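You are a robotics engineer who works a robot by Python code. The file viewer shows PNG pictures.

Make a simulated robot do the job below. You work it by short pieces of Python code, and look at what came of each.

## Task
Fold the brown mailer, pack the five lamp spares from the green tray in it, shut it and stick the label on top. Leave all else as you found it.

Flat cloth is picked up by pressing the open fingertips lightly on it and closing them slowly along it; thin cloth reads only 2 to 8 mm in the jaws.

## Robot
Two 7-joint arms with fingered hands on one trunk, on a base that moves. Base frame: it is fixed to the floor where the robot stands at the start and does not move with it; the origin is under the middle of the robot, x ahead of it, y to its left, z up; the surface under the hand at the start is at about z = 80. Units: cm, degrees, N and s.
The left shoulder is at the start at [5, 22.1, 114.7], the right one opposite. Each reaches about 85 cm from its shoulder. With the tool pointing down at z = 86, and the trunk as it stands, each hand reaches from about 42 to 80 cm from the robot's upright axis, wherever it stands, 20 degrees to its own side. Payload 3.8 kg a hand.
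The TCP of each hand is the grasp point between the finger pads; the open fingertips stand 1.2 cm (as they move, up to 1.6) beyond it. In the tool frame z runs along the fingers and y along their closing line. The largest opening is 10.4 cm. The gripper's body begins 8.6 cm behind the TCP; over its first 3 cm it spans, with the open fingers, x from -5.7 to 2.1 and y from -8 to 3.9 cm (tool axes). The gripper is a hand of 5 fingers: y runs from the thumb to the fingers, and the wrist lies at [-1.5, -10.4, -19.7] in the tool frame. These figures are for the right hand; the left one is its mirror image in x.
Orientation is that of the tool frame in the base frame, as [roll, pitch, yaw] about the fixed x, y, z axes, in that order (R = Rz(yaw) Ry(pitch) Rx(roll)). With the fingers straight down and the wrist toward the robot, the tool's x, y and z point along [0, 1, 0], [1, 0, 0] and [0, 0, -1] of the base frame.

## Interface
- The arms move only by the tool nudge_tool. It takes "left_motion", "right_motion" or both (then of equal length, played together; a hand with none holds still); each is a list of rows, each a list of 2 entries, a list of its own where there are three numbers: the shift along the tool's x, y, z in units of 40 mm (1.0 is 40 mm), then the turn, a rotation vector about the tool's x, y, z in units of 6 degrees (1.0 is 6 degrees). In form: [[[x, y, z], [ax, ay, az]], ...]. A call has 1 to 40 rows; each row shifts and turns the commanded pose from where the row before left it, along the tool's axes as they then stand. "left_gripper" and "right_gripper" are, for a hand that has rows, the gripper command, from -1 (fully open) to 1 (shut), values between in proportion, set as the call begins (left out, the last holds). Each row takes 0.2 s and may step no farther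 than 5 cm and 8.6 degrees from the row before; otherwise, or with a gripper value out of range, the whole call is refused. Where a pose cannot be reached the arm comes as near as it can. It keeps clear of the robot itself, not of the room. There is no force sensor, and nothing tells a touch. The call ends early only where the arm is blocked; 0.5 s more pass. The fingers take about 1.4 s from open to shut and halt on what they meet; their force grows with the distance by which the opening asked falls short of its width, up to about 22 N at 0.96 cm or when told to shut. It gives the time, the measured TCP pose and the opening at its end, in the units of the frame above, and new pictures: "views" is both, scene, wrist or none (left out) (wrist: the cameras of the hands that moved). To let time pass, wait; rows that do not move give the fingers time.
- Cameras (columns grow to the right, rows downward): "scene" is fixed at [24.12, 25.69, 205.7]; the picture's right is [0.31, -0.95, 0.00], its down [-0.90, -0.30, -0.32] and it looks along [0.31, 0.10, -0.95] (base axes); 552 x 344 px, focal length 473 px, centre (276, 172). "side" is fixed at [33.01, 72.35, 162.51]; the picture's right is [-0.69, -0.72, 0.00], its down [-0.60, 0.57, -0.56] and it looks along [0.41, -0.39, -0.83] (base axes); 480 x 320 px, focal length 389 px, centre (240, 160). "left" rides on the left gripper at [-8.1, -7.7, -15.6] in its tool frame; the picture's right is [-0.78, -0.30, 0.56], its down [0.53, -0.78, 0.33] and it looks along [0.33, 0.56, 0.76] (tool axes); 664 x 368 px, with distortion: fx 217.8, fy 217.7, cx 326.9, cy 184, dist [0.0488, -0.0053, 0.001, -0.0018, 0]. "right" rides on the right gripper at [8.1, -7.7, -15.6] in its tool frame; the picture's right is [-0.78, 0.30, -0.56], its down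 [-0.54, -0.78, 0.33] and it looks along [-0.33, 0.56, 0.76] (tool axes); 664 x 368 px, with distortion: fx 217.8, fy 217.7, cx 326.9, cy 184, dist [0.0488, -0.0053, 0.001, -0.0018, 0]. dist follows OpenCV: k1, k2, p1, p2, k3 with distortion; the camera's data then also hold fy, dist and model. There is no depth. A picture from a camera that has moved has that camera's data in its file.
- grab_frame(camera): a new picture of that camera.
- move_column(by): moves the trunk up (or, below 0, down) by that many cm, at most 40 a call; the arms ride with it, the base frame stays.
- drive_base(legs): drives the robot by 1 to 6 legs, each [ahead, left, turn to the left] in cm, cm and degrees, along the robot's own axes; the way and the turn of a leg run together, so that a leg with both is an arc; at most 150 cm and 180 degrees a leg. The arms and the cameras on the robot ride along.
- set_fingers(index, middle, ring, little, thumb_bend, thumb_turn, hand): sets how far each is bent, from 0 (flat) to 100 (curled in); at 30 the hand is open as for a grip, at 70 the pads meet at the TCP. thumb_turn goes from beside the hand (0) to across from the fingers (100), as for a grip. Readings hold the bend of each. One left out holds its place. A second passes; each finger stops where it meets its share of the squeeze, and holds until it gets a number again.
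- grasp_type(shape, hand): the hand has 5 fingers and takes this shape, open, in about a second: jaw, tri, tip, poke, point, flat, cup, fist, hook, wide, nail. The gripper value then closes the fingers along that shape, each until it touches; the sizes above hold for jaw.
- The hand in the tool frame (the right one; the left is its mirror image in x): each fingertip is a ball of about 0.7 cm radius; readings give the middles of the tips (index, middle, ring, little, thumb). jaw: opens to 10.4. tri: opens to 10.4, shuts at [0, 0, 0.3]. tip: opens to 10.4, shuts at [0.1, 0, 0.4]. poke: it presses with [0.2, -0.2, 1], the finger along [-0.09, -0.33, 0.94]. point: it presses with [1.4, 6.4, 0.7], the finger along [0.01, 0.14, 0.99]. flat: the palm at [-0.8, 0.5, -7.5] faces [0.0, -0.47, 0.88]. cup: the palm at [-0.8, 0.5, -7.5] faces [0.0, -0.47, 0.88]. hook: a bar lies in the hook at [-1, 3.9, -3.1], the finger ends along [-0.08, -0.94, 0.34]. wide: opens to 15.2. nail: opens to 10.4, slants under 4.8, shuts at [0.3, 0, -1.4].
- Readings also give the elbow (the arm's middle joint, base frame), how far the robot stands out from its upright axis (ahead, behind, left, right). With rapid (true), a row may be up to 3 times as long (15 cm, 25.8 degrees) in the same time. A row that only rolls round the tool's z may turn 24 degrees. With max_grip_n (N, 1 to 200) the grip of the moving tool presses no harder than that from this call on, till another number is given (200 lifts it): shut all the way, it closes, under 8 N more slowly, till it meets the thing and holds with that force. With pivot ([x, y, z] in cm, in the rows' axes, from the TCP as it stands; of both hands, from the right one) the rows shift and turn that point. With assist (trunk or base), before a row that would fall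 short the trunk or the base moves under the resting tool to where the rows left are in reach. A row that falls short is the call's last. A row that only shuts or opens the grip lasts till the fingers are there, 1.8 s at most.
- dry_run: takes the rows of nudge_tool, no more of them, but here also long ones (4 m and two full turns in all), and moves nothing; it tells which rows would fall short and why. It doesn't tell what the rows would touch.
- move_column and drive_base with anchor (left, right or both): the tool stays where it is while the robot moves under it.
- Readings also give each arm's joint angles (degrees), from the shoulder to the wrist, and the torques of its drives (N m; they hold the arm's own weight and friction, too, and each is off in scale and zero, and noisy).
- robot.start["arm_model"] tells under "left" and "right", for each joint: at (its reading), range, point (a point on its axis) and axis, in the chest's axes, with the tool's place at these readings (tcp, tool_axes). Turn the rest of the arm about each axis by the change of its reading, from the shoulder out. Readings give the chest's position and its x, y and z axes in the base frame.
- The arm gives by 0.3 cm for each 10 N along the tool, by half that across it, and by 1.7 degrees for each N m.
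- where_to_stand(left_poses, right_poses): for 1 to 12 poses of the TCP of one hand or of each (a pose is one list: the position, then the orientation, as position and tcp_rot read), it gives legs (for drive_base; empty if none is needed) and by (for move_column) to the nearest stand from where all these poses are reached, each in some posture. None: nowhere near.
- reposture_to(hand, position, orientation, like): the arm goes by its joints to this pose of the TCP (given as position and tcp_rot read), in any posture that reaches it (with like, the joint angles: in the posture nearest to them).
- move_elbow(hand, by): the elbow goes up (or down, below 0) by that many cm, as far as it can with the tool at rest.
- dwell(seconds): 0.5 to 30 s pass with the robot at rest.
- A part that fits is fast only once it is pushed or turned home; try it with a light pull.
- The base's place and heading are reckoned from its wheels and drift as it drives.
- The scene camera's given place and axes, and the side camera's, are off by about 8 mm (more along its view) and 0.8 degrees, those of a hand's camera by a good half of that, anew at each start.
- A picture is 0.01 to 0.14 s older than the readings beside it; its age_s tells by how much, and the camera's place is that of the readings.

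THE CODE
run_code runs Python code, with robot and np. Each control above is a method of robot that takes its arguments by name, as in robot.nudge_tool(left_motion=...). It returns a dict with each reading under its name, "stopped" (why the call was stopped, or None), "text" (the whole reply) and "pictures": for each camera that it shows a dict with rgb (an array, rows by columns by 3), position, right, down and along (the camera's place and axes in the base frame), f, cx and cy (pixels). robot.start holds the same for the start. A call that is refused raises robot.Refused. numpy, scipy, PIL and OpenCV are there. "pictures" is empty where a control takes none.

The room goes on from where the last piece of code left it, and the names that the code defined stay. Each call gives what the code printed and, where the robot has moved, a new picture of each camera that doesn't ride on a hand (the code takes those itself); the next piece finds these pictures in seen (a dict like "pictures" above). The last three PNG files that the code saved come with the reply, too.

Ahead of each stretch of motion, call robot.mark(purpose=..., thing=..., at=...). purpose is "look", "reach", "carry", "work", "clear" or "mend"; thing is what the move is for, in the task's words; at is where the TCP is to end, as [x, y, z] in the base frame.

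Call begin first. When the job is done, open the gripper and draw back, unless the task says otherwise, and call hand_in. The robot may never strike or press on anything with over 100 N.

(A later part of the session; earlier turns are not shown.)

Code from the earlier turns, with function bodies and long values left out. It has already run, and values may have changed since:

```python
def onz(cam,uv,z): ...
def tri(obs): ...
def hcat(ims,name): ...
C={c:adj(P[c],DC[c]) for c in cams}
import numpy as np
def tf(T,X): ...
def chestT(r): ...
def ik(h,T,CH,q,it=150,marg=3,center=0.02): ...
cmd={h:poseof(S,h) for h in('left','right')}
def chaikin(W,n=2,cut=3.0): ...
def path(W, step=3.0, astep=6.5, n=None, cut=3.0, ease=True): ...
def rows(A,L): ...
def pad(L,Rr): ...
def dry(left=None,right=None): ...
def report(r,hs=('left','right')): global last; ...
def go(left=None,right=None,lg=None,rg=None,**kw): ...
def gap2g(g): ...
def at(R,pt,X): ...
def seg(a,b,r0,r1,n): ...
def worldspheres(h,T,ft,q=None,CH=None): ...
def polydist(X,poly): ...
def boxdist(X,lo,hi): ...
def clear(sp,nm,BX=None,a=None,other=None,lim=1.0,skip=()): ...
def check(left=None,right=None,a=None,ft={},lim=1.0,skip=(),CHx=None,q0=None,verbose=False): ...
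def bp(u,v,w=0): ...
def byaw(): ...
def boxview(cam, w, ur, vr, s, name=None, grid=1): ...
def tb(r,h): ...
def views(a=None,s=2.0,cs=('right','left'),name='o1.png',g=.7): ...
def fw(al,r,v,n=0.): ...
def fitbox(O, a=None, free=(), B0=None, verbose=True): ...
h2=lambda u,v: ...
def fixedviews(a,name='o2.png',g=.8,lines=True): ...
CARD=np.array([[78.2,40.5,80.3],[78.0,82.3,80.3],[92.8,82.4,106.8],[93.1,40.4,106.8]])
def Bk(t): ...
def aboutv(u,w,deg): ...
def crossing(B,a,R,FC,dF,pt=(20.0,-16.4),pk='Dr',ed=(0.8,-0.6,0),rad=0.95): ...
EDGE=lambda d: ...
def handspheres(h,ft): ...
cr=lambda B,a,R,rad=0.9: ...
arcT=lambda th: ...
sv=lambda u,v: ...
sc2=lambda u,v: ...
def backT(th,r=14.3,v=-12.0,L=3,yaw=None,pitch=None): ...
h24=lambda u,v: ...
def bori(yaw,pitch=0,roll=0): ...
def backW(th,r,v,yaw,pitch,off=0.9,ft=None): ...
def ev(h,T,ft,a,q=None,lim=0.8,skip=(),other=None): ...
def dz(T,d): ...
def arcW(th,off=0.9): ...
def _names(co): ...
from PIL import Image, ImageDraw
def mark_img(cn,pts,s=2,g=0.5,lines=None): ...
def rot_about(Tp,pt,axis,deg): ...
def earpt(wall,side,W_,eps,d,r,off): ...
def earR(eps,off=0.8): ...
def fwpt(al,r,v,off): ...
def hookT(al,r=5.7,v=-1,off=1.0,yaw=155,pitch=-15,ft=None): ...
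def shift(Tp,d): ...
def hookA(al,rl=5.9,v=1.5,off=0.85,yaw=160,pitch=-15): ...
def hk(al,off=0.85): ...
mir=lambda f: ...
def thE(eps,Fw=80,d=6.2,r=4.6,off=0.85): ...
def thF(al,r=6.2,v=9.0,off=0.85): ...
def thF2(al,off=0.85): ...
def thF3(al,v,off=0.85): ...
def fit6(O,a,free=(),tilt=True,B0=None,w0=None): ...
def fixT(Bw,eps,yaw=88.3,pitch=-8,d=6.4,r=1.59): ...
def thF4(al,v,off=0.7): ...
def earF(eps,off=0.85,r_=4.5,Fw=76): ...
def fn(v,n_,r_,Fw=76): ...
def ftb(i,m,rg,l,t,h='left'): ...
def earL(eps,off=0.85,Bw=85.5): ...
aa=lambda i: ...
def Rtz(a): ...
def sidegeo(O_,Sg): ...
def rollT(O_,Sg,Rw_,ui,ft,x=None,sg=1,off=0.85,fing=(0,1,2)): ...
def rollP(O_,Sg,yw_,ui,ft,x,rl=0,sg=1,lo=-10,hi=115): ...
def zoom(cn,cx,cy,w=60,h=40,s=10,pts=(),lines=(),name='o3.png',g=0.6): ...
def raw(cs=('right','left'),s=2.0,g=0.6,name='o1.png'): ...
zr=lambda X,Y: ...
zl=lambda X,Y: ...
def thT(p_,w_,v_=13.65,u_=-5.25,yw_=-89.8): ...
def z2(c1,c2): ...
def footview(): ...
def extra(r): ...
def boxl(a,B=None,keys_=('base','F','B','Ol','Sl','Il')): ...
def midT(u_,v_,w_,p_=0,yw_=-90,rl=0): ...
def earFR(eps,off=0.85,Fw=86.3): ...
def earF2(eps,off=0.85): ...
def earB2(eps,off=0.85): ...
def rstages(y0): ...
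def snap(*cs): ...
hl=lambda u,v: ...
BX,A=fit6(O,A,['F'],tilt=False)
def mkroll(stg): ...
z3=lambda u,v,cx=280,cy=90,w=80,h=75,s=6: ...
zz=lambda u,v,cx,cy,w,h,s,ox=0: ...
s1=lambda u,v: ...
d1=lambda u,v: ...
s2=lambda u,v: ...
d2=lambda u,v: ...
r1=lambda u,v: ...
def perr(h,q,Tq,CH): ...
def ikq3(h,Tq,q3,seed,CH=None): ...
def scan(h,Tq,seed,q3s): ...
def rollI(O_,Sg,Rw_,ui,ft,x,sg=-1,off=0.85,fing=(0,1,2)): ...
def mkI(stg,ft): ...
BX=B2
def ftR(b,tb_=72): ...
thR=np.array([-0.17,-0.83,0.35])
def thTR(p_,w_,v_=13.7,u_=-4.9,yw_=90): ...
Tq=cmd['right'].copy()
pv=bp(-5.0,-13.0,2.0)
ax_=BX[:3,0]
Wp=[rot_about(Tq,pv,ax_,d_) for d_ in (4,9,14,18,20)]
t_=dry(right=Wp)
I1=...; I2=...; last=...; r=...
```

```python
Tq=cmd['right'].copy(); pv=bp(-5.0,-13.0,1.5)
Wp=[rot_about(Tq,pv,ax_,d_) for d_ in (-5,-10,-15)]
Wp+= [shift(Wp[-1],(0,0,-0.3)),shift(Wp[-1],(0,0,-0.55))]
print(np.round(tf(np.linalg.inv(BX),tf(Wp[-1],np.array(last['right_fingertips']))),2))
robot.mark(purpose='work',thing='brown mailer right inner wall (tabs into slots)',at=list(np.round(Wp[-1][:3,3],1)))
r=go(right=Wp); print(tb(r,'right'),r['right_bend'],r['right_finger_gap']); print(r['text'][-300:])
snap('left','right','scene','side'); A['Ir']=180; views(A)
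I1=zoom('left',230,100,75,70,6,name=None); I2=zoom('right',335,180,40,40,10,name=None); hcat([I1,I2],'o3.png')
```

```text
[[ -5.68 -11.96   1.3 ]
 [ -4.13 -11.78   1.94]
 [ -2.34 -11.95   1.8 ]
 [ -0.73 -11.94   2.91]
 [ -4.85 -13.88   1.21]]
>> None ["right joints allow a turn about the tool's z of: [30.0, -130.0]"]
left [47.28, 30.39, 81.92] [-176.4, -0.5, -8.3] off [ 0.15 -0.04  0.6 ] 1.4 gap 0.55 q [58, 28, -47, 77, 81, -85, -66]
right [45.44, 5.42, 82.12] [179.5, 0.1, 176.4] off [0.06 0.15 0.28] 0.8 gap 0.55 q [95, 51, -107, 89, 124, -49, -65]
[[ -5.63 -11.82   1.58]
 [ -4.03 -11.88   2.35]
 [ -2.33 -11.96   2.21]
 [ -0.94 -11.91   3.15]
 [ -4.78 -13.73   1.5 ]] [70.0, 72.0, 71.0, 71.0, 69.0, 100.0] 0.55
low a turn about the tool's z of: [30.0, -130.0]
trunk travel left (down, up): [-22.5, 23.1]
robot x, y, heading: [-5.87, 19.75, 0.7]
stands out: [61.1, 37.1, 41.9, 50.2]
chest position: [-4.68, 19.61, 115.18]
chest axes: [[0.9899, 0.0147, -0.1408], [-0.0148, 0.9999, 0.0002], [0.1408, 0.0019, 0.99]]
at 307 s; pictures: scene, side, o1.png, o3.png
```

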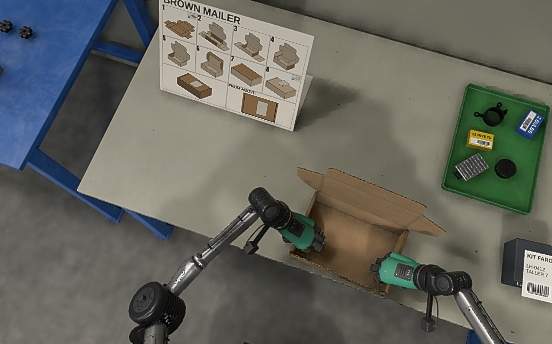

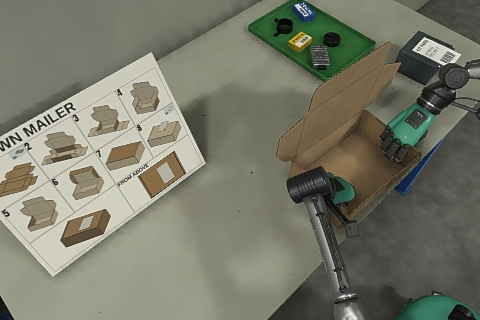

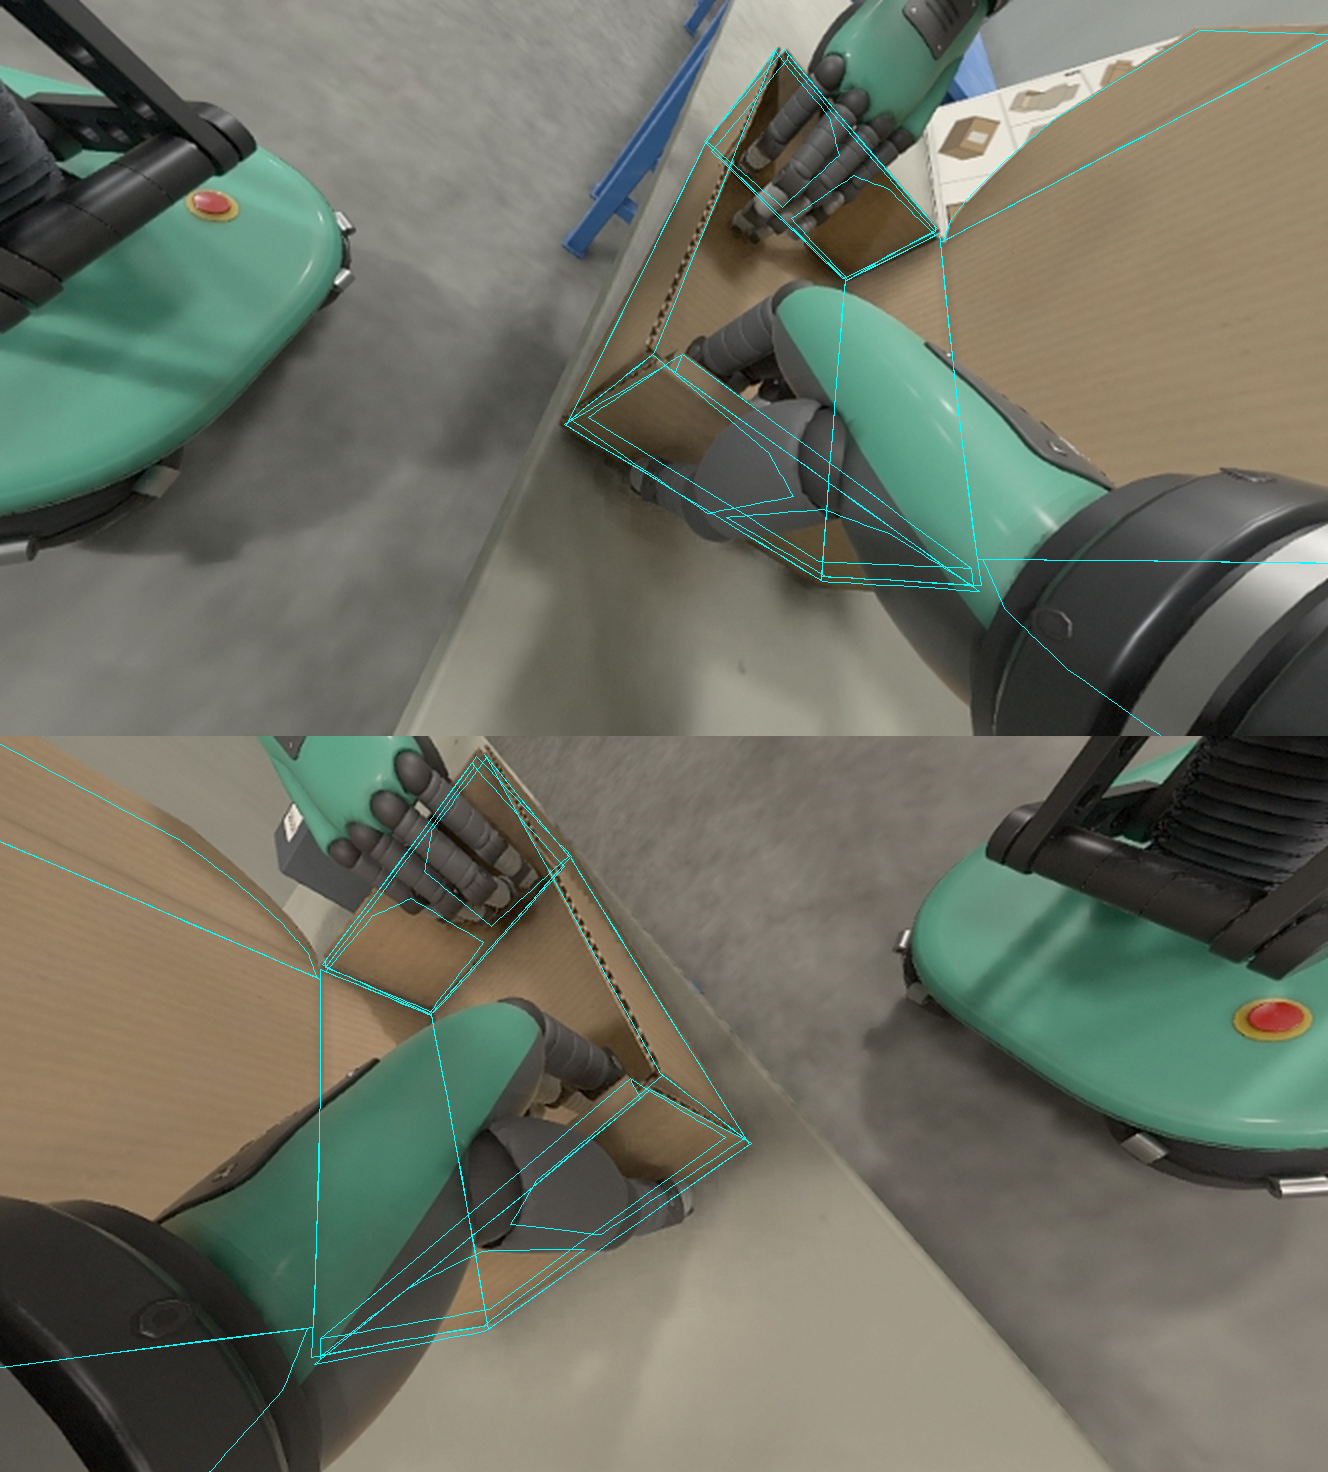

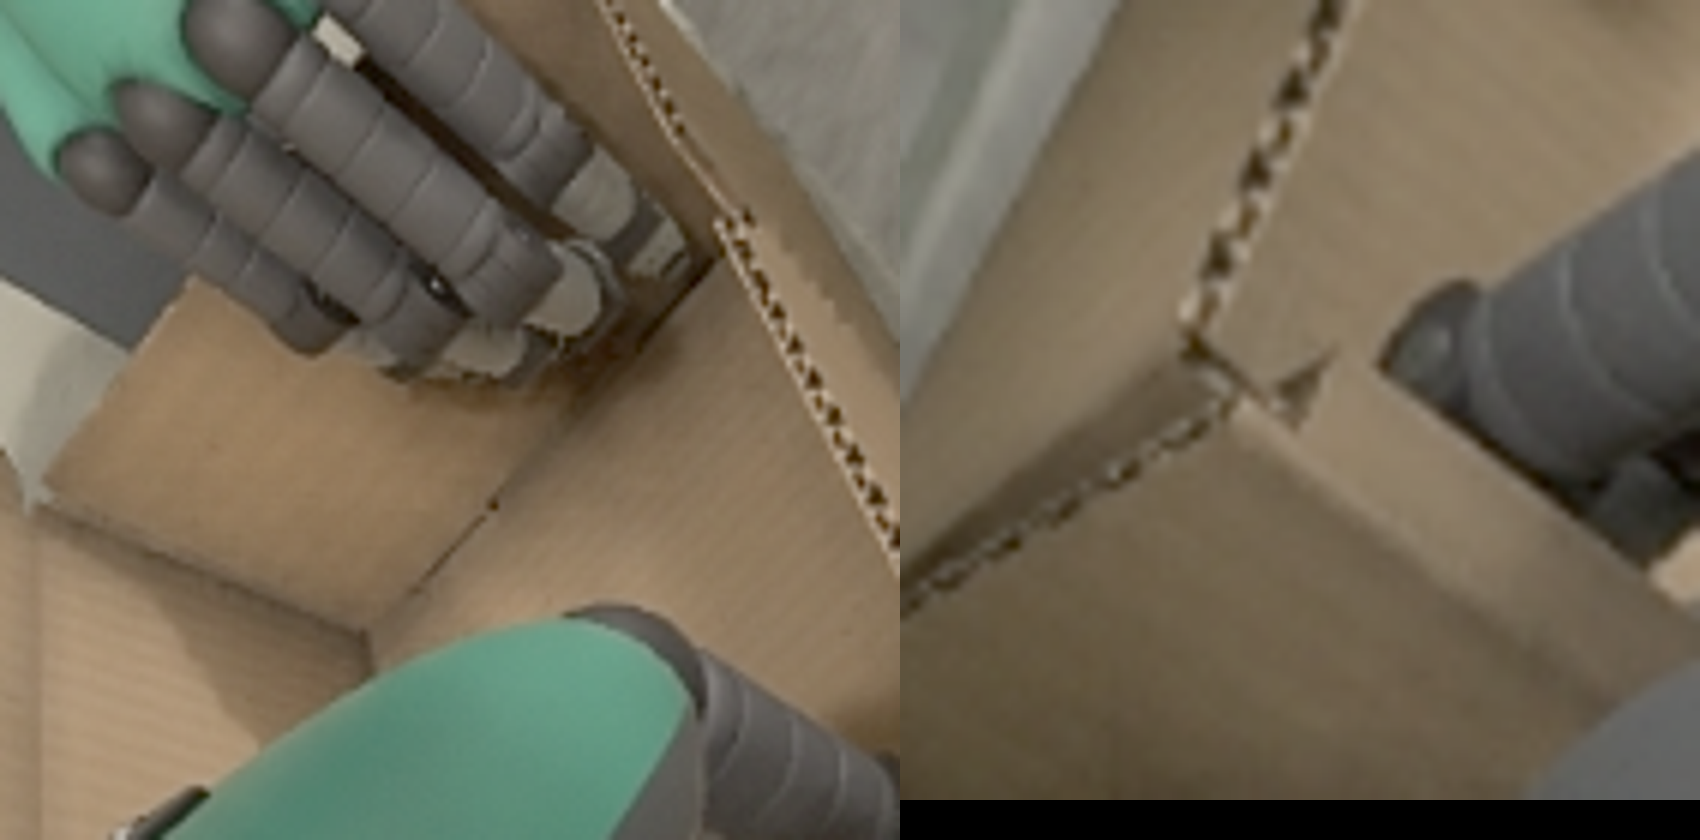

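```python
for nm,a_,b_ in (('BR',(293,131),(204,164)),('TR',(314,37),(152,53))):
    X,res=tri([(C['scene'],a_),(C['side'],b_)]); print(nm,np.round(X,1),res)
print(np.round(onz(C['scene'],(159,91),80.1),1),np.round(onz(C['scene'],(312,76),80.1),1), CARD if 'CARD' in globals() else None)
L0=cmd['left'].copy(); R0_=cmd['right'].copy()
def mv(Tq,d): Tq=Tq.copy(); Tq[:3,3]+=d; return Tq
for dx in (8.5,9.5):
    prof=[(0,0.5),(0.08,0.9),(0.28,1.0),(0.55,1.0),(0.8,1.0),(0.96,0.8),(1,0.35),(1,0)]
    WL=[mv(L0,[dx*s,-0.8*s,0.5+0.6*h]) for s,h in prof]; WR=[mv(R0_,[dx*s,-0.8*s,0.2+0.6*h]) for s,h in prof]
    print(dry(left=WL,right=WR)[:300])
    for h,Tq in (('left',WL[-1]),('right',WR[-1])):
        print(h,np.round(ik(h,Tq,chestT(last),np.array(last[h+'_joint angles']))[0]))
```

```text
BR [78.6 41.5 79.8] [array([-0.,  0.]), array([-0., -0.])]
TR [ 92.8  41.3 106.5] [array([0. , 0.1]), array([-0.1, -0.1])]
[78.2 83.8 80.1] [97.6 41.6 80.1] [[ 78.2  40.5  80.3]
 [ 78.   82.3  80.3]
 [ 92.8  82.4 106.8]
 [ 93.1  40.4 106.8]]
every row is in reach
left fingertips at the last pose, as now bent (base frame): [[54.9, 28.8, 81.9], [56.1, 23.9, 81.0], [57.4, 23.5, 81.4], [58.9, 23.4, 83.3], [55.6, 30.7, 81.5]]
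right fingertips at the last pose, as now bent (base frame): [[53.4, 5.4, 81.6], [55.0, 5.2, 82.3], [56.7, 4.9, 82.2]
left [ 74.  10. -49.  36.  80. -85. -83.]
right [  90.   36. -101.   60.  131.  -59.  -77.]
every row is in reach
left fingertips at the last pose, as now bent (base frame): [[55.9, 28.8, 82.0], [57.1, 23.9, 81.0], [58.4, 23.5, 81.4], [59.9, 23.4, 83.3], [56.6, 30.7, 81.5]]
right fingertips at the last pose, as now bent (base frame): [[54.4, 5.4, 81.6], [56.0, 5.1, 82.3], [57.7, 4.9, 82.2]
left [ 78.   6. -49.  26.  80. -85. -88.]
right [  90.   34. -100.   56.  131.  -61.  -78.]
at 307 s; pictures: scene, side
```

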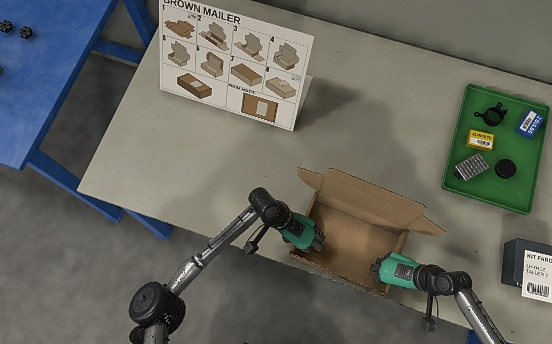

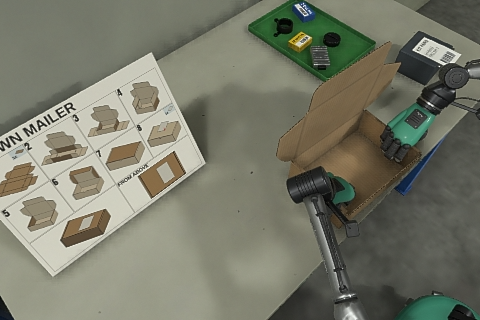

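```python
dx=9.0
WL=[mv(L0,[dx*s,-0.8*s,0.5+0.6*h]) for s,h in prof]; WR=[mv(R0_,[dx*s,-0.8*s,0.2+0.6*h]) for s,h in prof]
WL[-1][2,3]-=0.2; WR[-1][2,3]-=0.1
if dry(left=WL,right=WR).startswith('every'):
    robot.mark(purpose='carry',thing='brown mailer',at=list(np.round(WR[-1][:3,3],1)))
    r=go(left=WL,right=WR)
    BX[:3,3]+=[dx,-0.8,0]
    snap('left','right','scene','side'); views(A); fixedviews(A)
    print(tb(r,'left'),tb(r,'right'))
```

```text
>> None ["left joints allow a turn about the tool's z of: [0.0, -190.0]", "right joints allow a turn about the tool's z of: [40.0, -30.0]"]
left [55.93, 29.59, 81.91] [-175.6, -0.1, -8.1] off [-0.2  -0.04  0.29] 0.5 gap 0.54 q [75, 9, -48, 33, 79, -85, -85]
right [54.32, 4.65, 82.15] [179.5, 0.0, 176.5] off [-0.06  0.18  0.21] 0.9 gap 0.55 q [90, 34, -100, 57, 131, -61, -78]
[[-5.87 11.29  1.72]
 [-4.76  6.53  0.9 ]
 [-3.1   6.39  1.2 ]
 [-1.5   6.33  3.24]
 [-5.4  13.14  1.36]] [[ -5.71 -11.89   1.63]
 [ -4.16 -11.85   2.38]
 [ -2.46 -11.93   2.24]
 [ -1.   -11.91   3.25]
 [ -4.9  -13.71   1.53]]
at 309 s; pictures: scene, side, o1.png, o2.png
```

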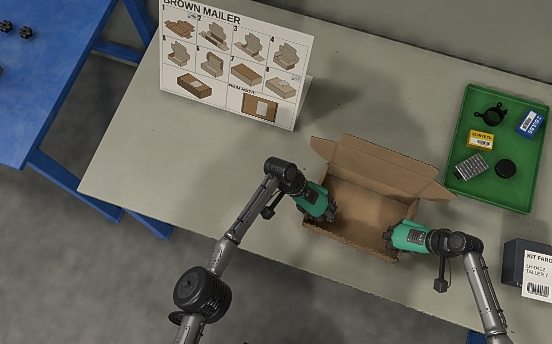

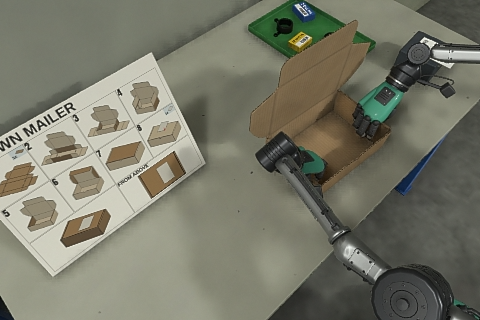

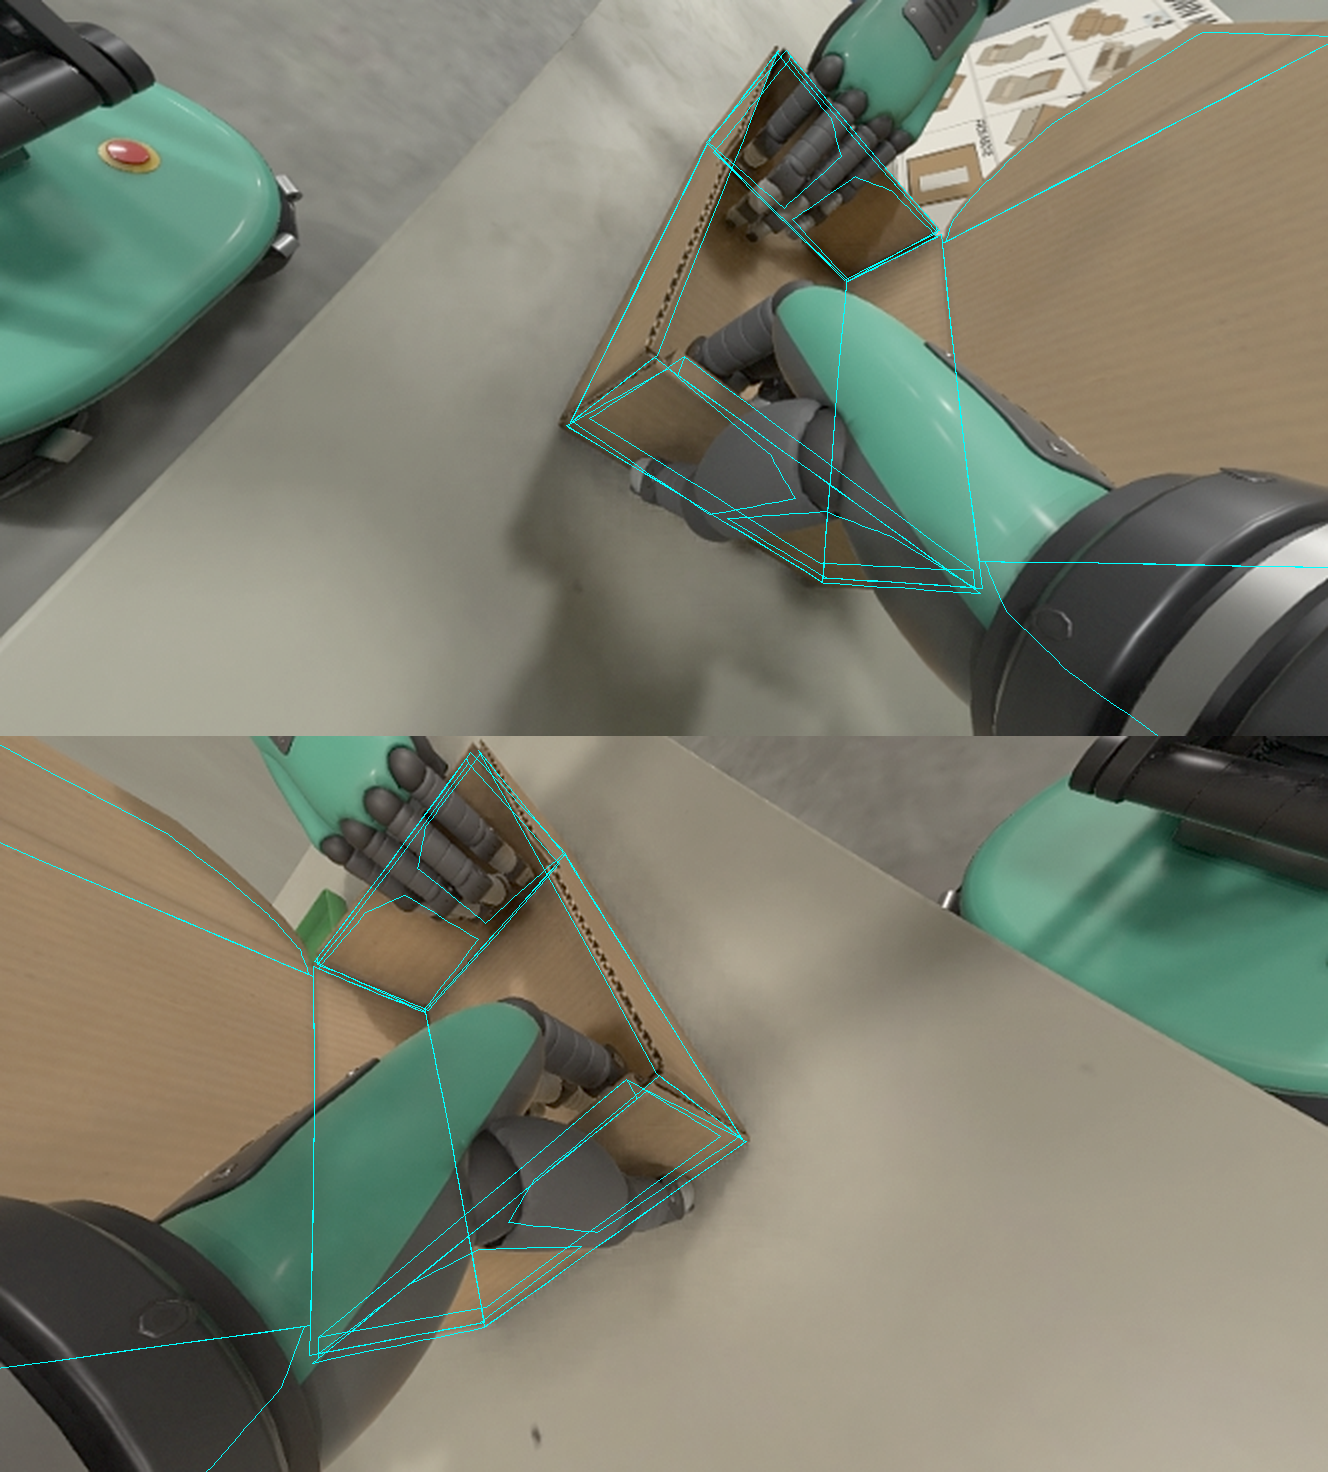

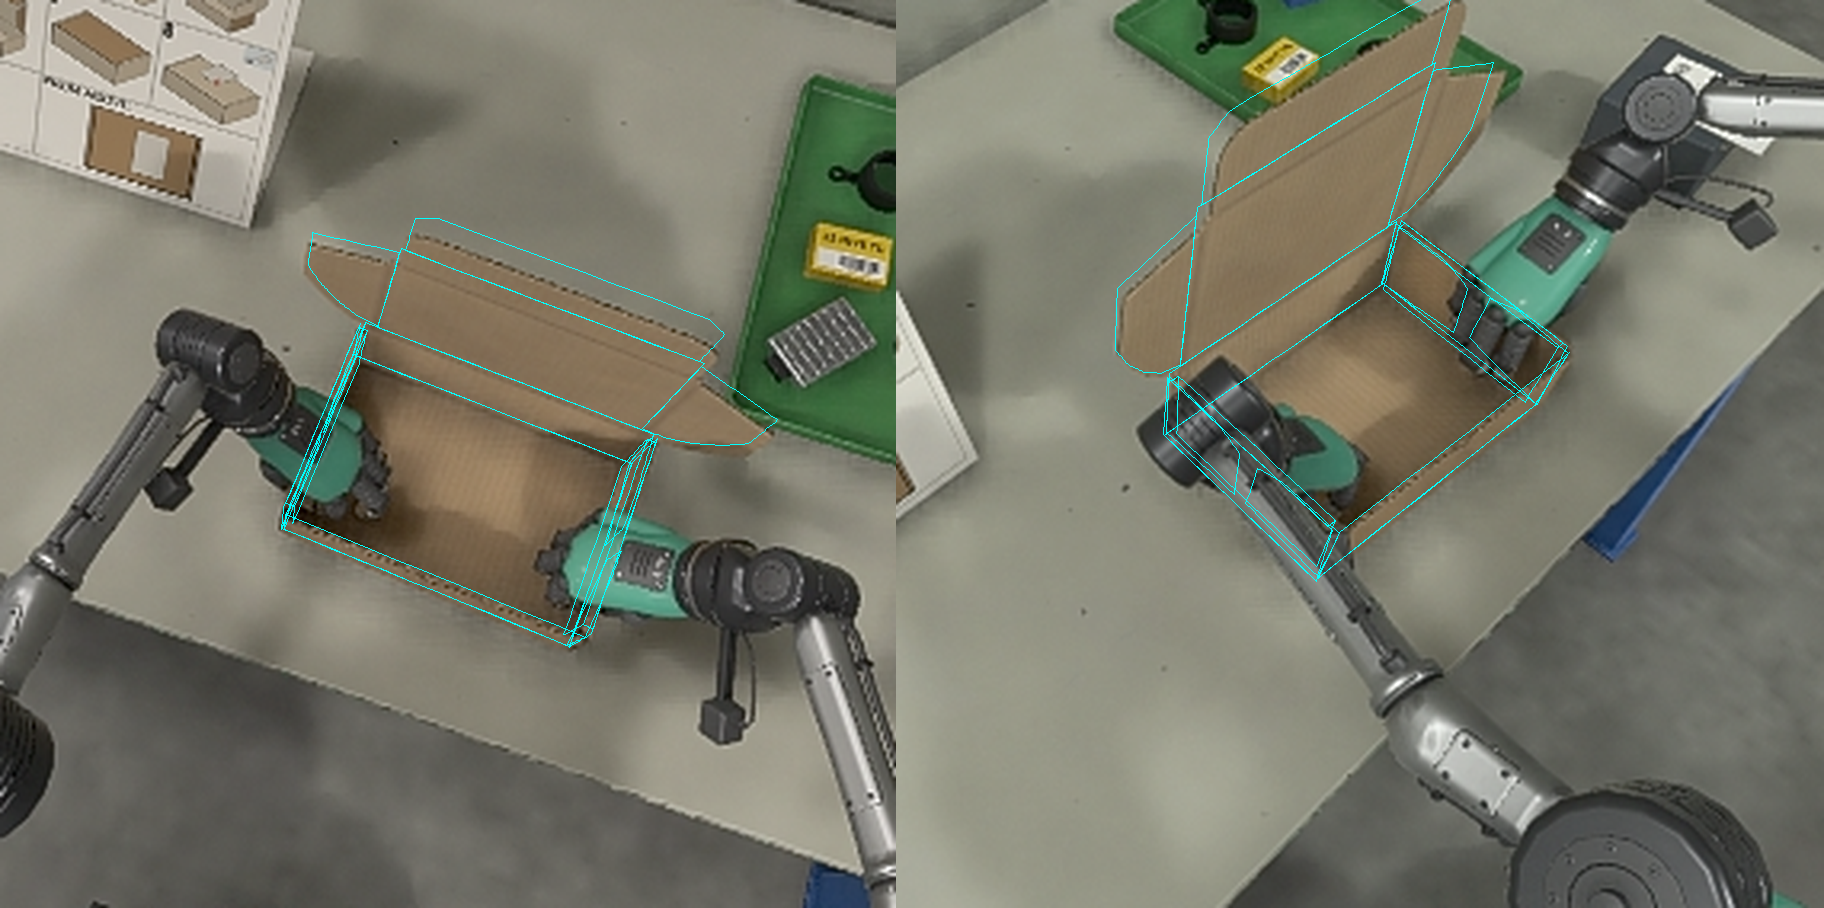

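```python
I0=zoom('left',230,100,75,70,6,name=None)
robot.mark(purpose='clear',thing='brown mailer right wall',at=list(np.round(cmd['right'][:3,3],1)))
r=robot.set_fingers(index=54,middle=54,ring=54,little=54,thumb_bend=62,hand='right'); last=r
print(tb(r,'right'),r['right_bend'])
snap('left','right','scene','side'); views(A)
I1=zoom('left',230,100,75,70,6,name=None); hcat([I0,I1],'o3.png')
```

```text
[[ -5.58 -10.03   1.38]
 [ -3.94 -10.07   1.44]
 [ -2.41 -10.     1.71]
 [ -0.82  -9.79   2.89]
 [ -4.62 -14.6    1.34]] [54.0, 55.0, 54.0, 54.0, 62.0, 100.0]
at 310 s; pictures: scene, side, o1.png, o3.png
```

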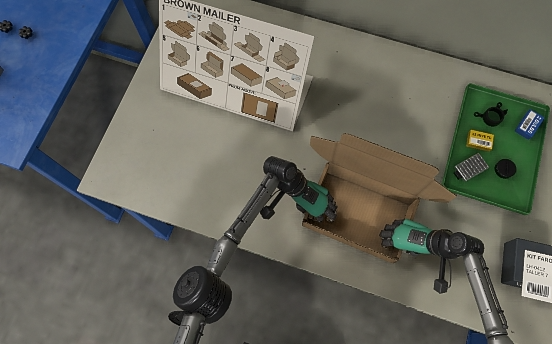

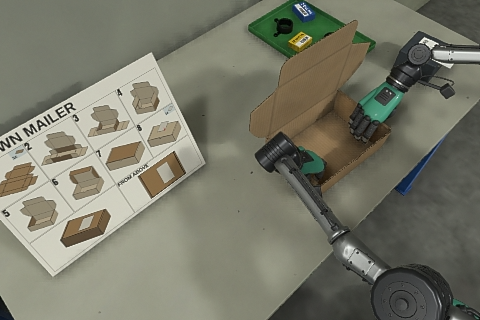

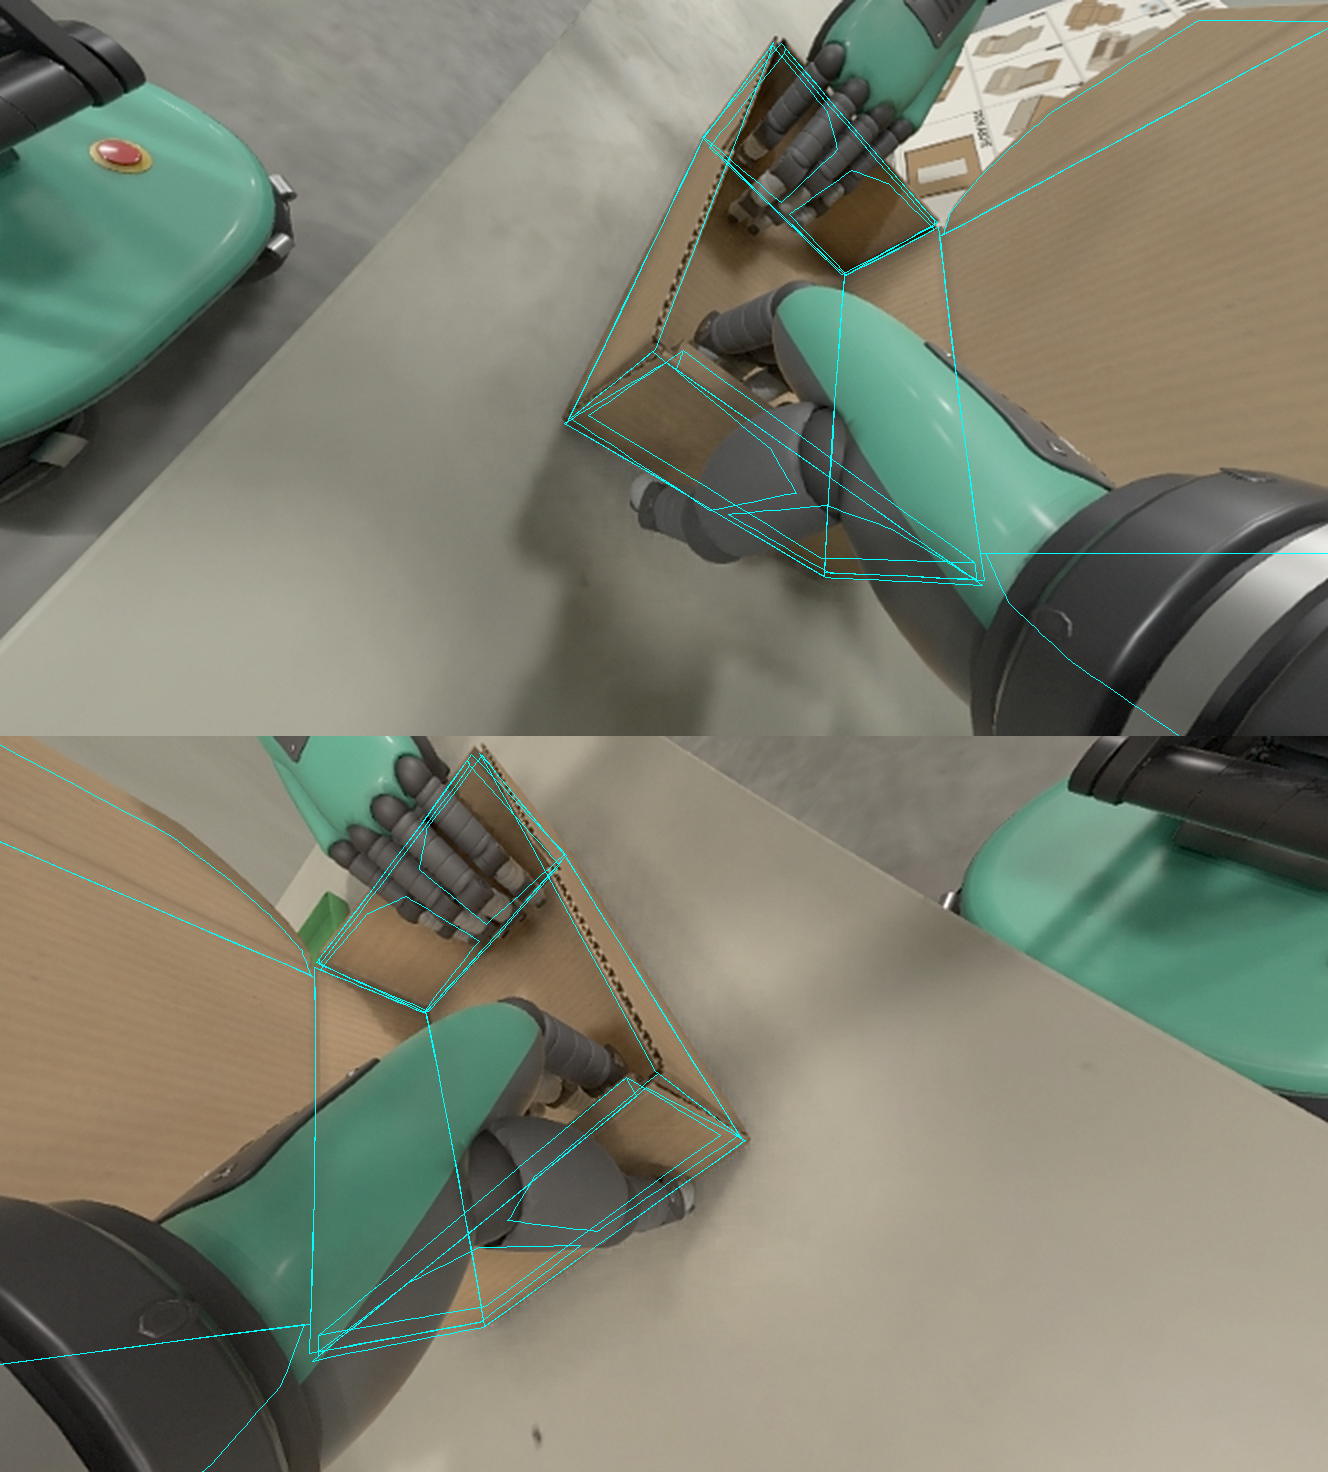

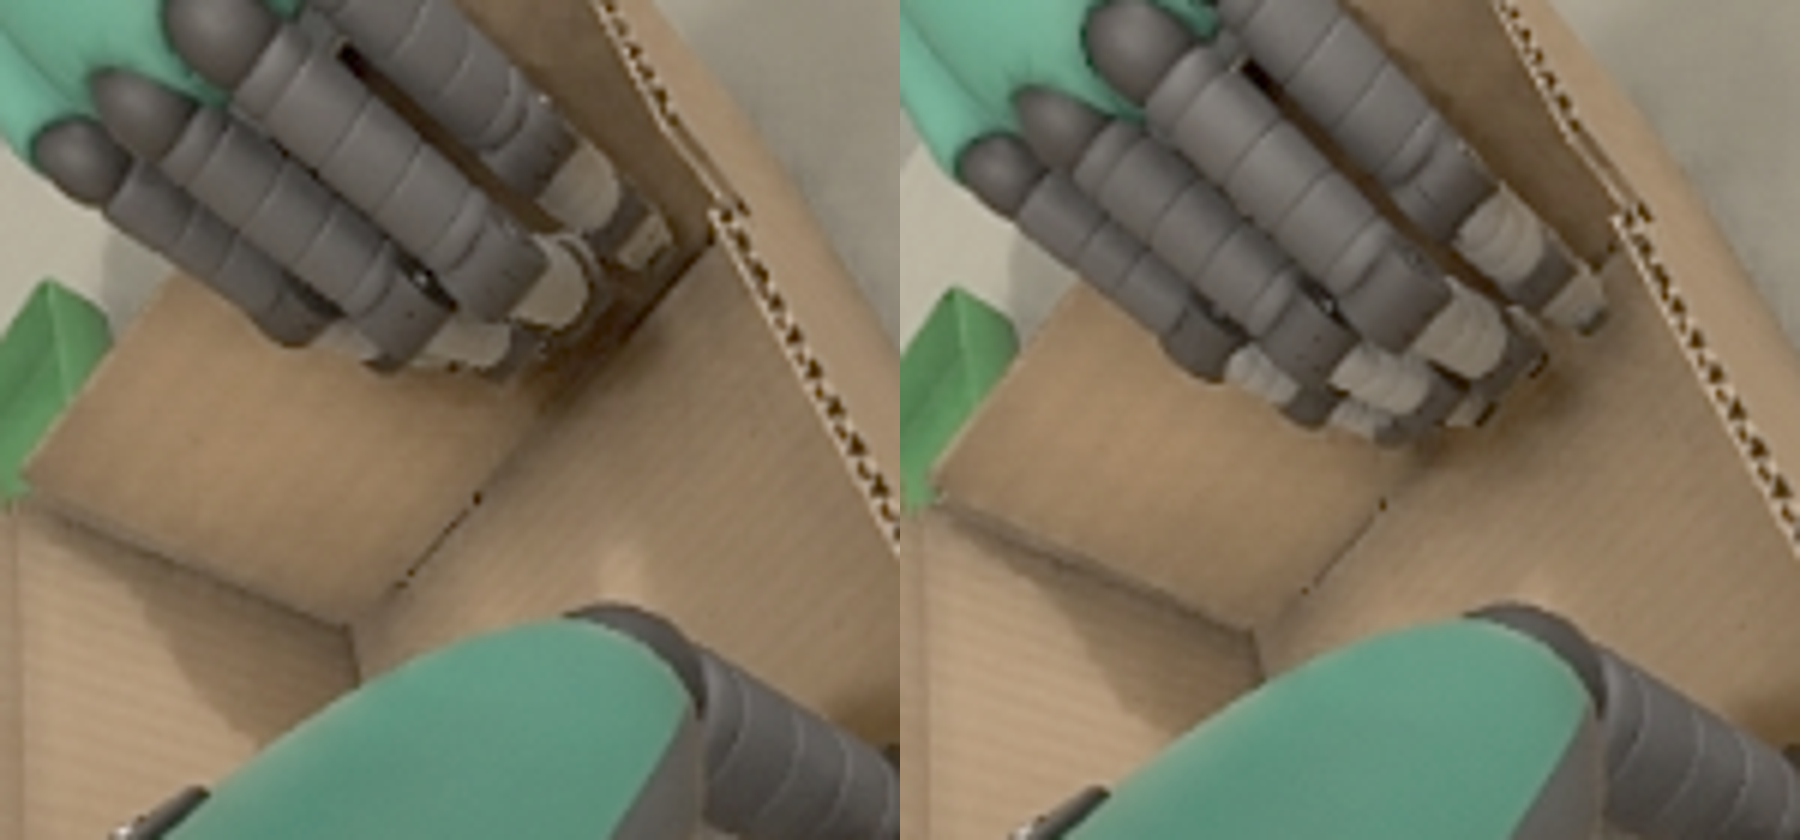

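```python
I1=zoom('scene',497,148,55,68,7,name=None,g=0.7); I2=zoom('side',310,40,70,40,7,name=None,g=0.7); hcat([I1,I2],'o3.png')
print(robot.start['pictures'].keys())
Cs0=robot.start['pictures']['side']; im=Image.fromarray(((Cs0['rgb']/255.)**0.7*255).astype(np.uint8)).crop((245,0,385,90)).resize((1400,900),Image.BICUBIC); im.save('o2.png')
```

```text
dict_keys(['scene', 'right', 'left', 'side'])
at 310 s; pictures: o3.png, o2.png
```

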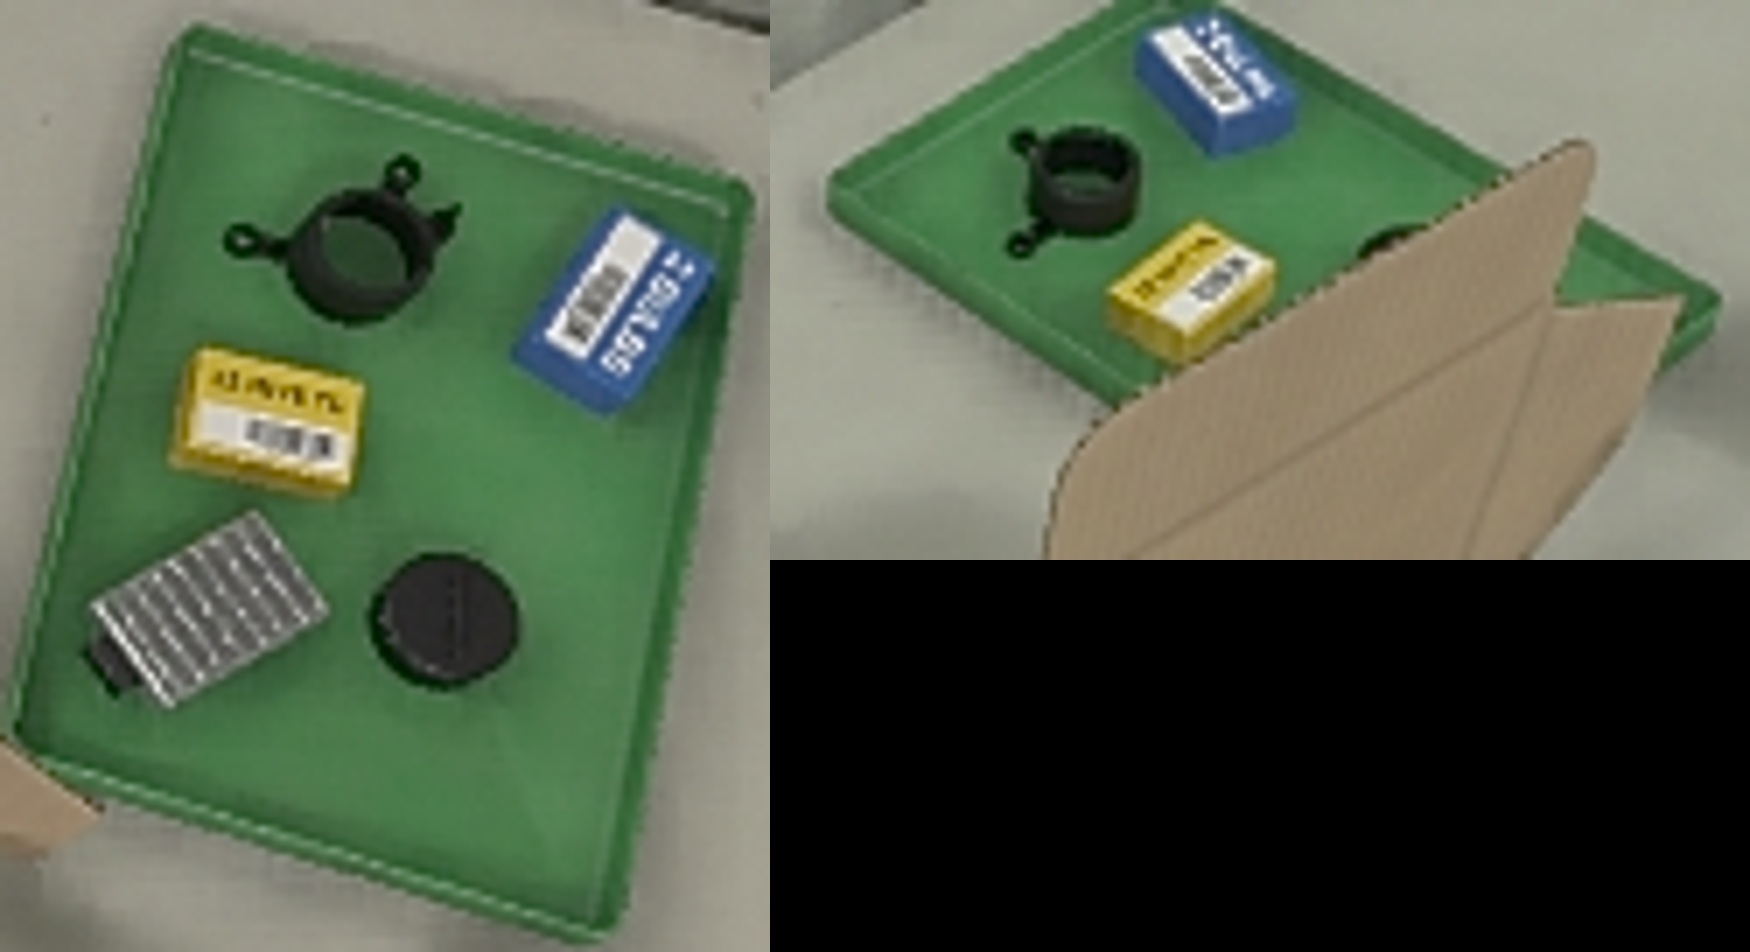

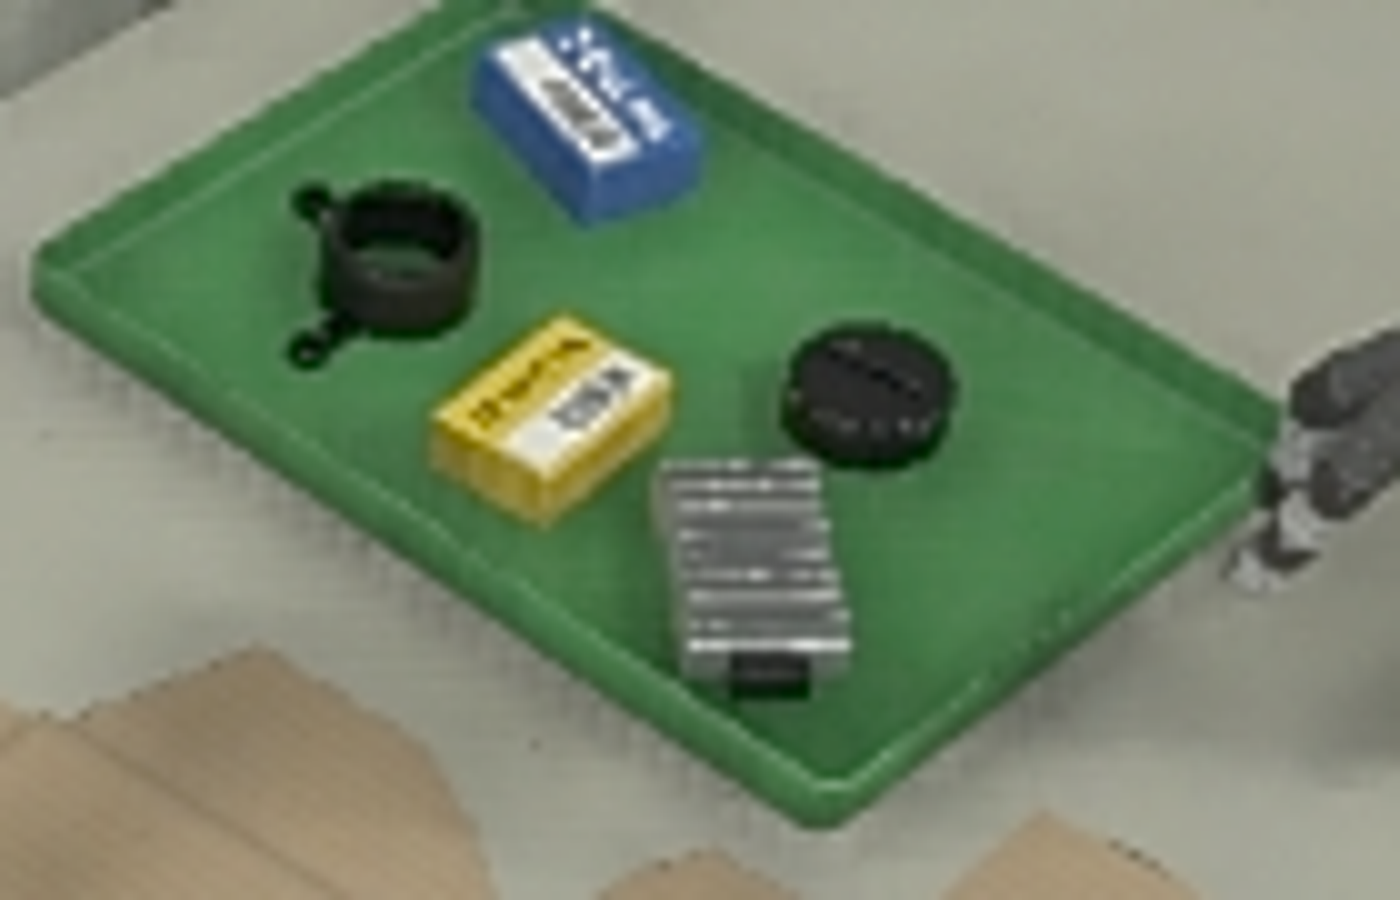

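```python
sA=lambda u,v:(442+u/7-0.5,80+v/7-0.5); sB=lambda u,v:(245+u/10-0.5,v/10-0.5)
PX=dict(sink=[((90,603),(690,645)),((258,510),(662,462)),((330,608),(818,462)),((173,708),(850,645))],
 yellow=[((200,347),(432,420)),((368,378),(565,315)),((352,483),(672,378)),((184,448),(543,482))],
 blue=[((622,203),(487,45)),((717,255),(590,17)),((622,392),(698,140)),((530,335),(595,172))],
 cap=[((450,617),(872,375))],ring=[((367,240),(402,230)),((243,240),(310,350)),((402,172),(313,203))],
 tray=[((190,28),(35,265)),((18,735),(825,800))])
PT={}
for k,v in PX.items():
    out=[]
    for a_,b_ in v:
        X,res=tri([(C['scene'],sA(*a_)),(C['side'],sB(*b_))]); out.append(X); print(k,np.round(X,1),np.round(np.abs(res).max(),1))
    PT[k]=np.array(out)
    if len(v)==4:
        Q=PT[k]; print('  c',np.round(Q.mean(0),1),'sides',[ (round(np.linalg.norm(Q[(i+1)%4,:2]-Q[i,:2]),1),round(np.degrees(np.arctan2(*(Q[(i+1)%4,:2]-Q[i,:2])[::-1])))) for i in range(4)])
for p_ in ((748,190),(612,940)): print(np.round(onz(C['scene'],sA(*p_),82.3),1))
for p_ in ((385,617),(520,617),(450,552),(450,680)): print('cap',np.round(onz(C['scene'],sA(*p_),PT['cap'][0,2]),1))
for p_ in ((297,240),(437,245),(367,187),(367,295)): print('ring',np.round(onz(C['scene'],sA(*p_),PT['ring'][0,2]),1))
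print('ring spur',np.round(onz(C['scene'],sA(458,205),81.5),1))
```

```text
sink [81.8 -4.5 82.4] 0.2
sink [87.7 -9.9 82.7] 0.0
sink [ 84.4 -13.4  82.8] 0.1
sink [78.9 -8.6 81.8] 0.4
  c [83.2 -9.1 82.4] sides [(np.float64(8.0), -43), (np.float64(4.8), -134), (np.float64(7.2), 139), (np.float64(5.1), 55)]
yellow [94.  -6.4 82.5] 0.0
yellow [ 94.5 -13.   82.8] 0.5
yellow [ 90.1 -13.3  82.6] 0.1
yellow [89.5 -6.6 82.6] 0.4
  c [92.  -9.8 82.6] sides [(np.float64(6.6), -86), (np.float64(4.5), -177), (np.float64(6.7), 95), (np.float64(4.5), 3)]
blue [105.3 -21.2  83.4] 0.4
blue [104.3 -25.4  83. ] 0.6
blue [ 97.  -22.6  83.2] 0.1
blue [ 98.2 -18.7  83.3] 0.3
  c [101.2 -22.   83.2] sides [(np.float64(4.3), -103), (np.float64(7.7), 159), (np.float64(4.1), 74), (np.float64(7.5), -20)]
cap [ 85.7 -17.9  82.7] 0.5
ring [100.3 -11.6  83.5] 0.2
ring [100.2  -7.5  81.1] 0.1
ring [105.4 -13.2  81. ] 0.2
tray [108.7  -3.3  81.9] 0.4
tray [75.6 -3.2 81.6] 0.6
[108.3 -26.5  82.3]
[ 74.6 -26.2  82.3]
cap [ 84.8 -15.5  82.7]
cap [ 86.4 -20.6  82.7]
cap [ 88.3 -17.5  82.7]
cap [ 83.  -18.4  82.7]
ring [99.4 -8.9 83.5]
ring [101.  -14.4  83.5]
ring [102.7 -11.2  83.5]
ring [ 97.9 -12.1  83.5]
ring spur [104.4 -15.5  81.5]
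at 310 s; pictures: none, as the robot has not moved
```

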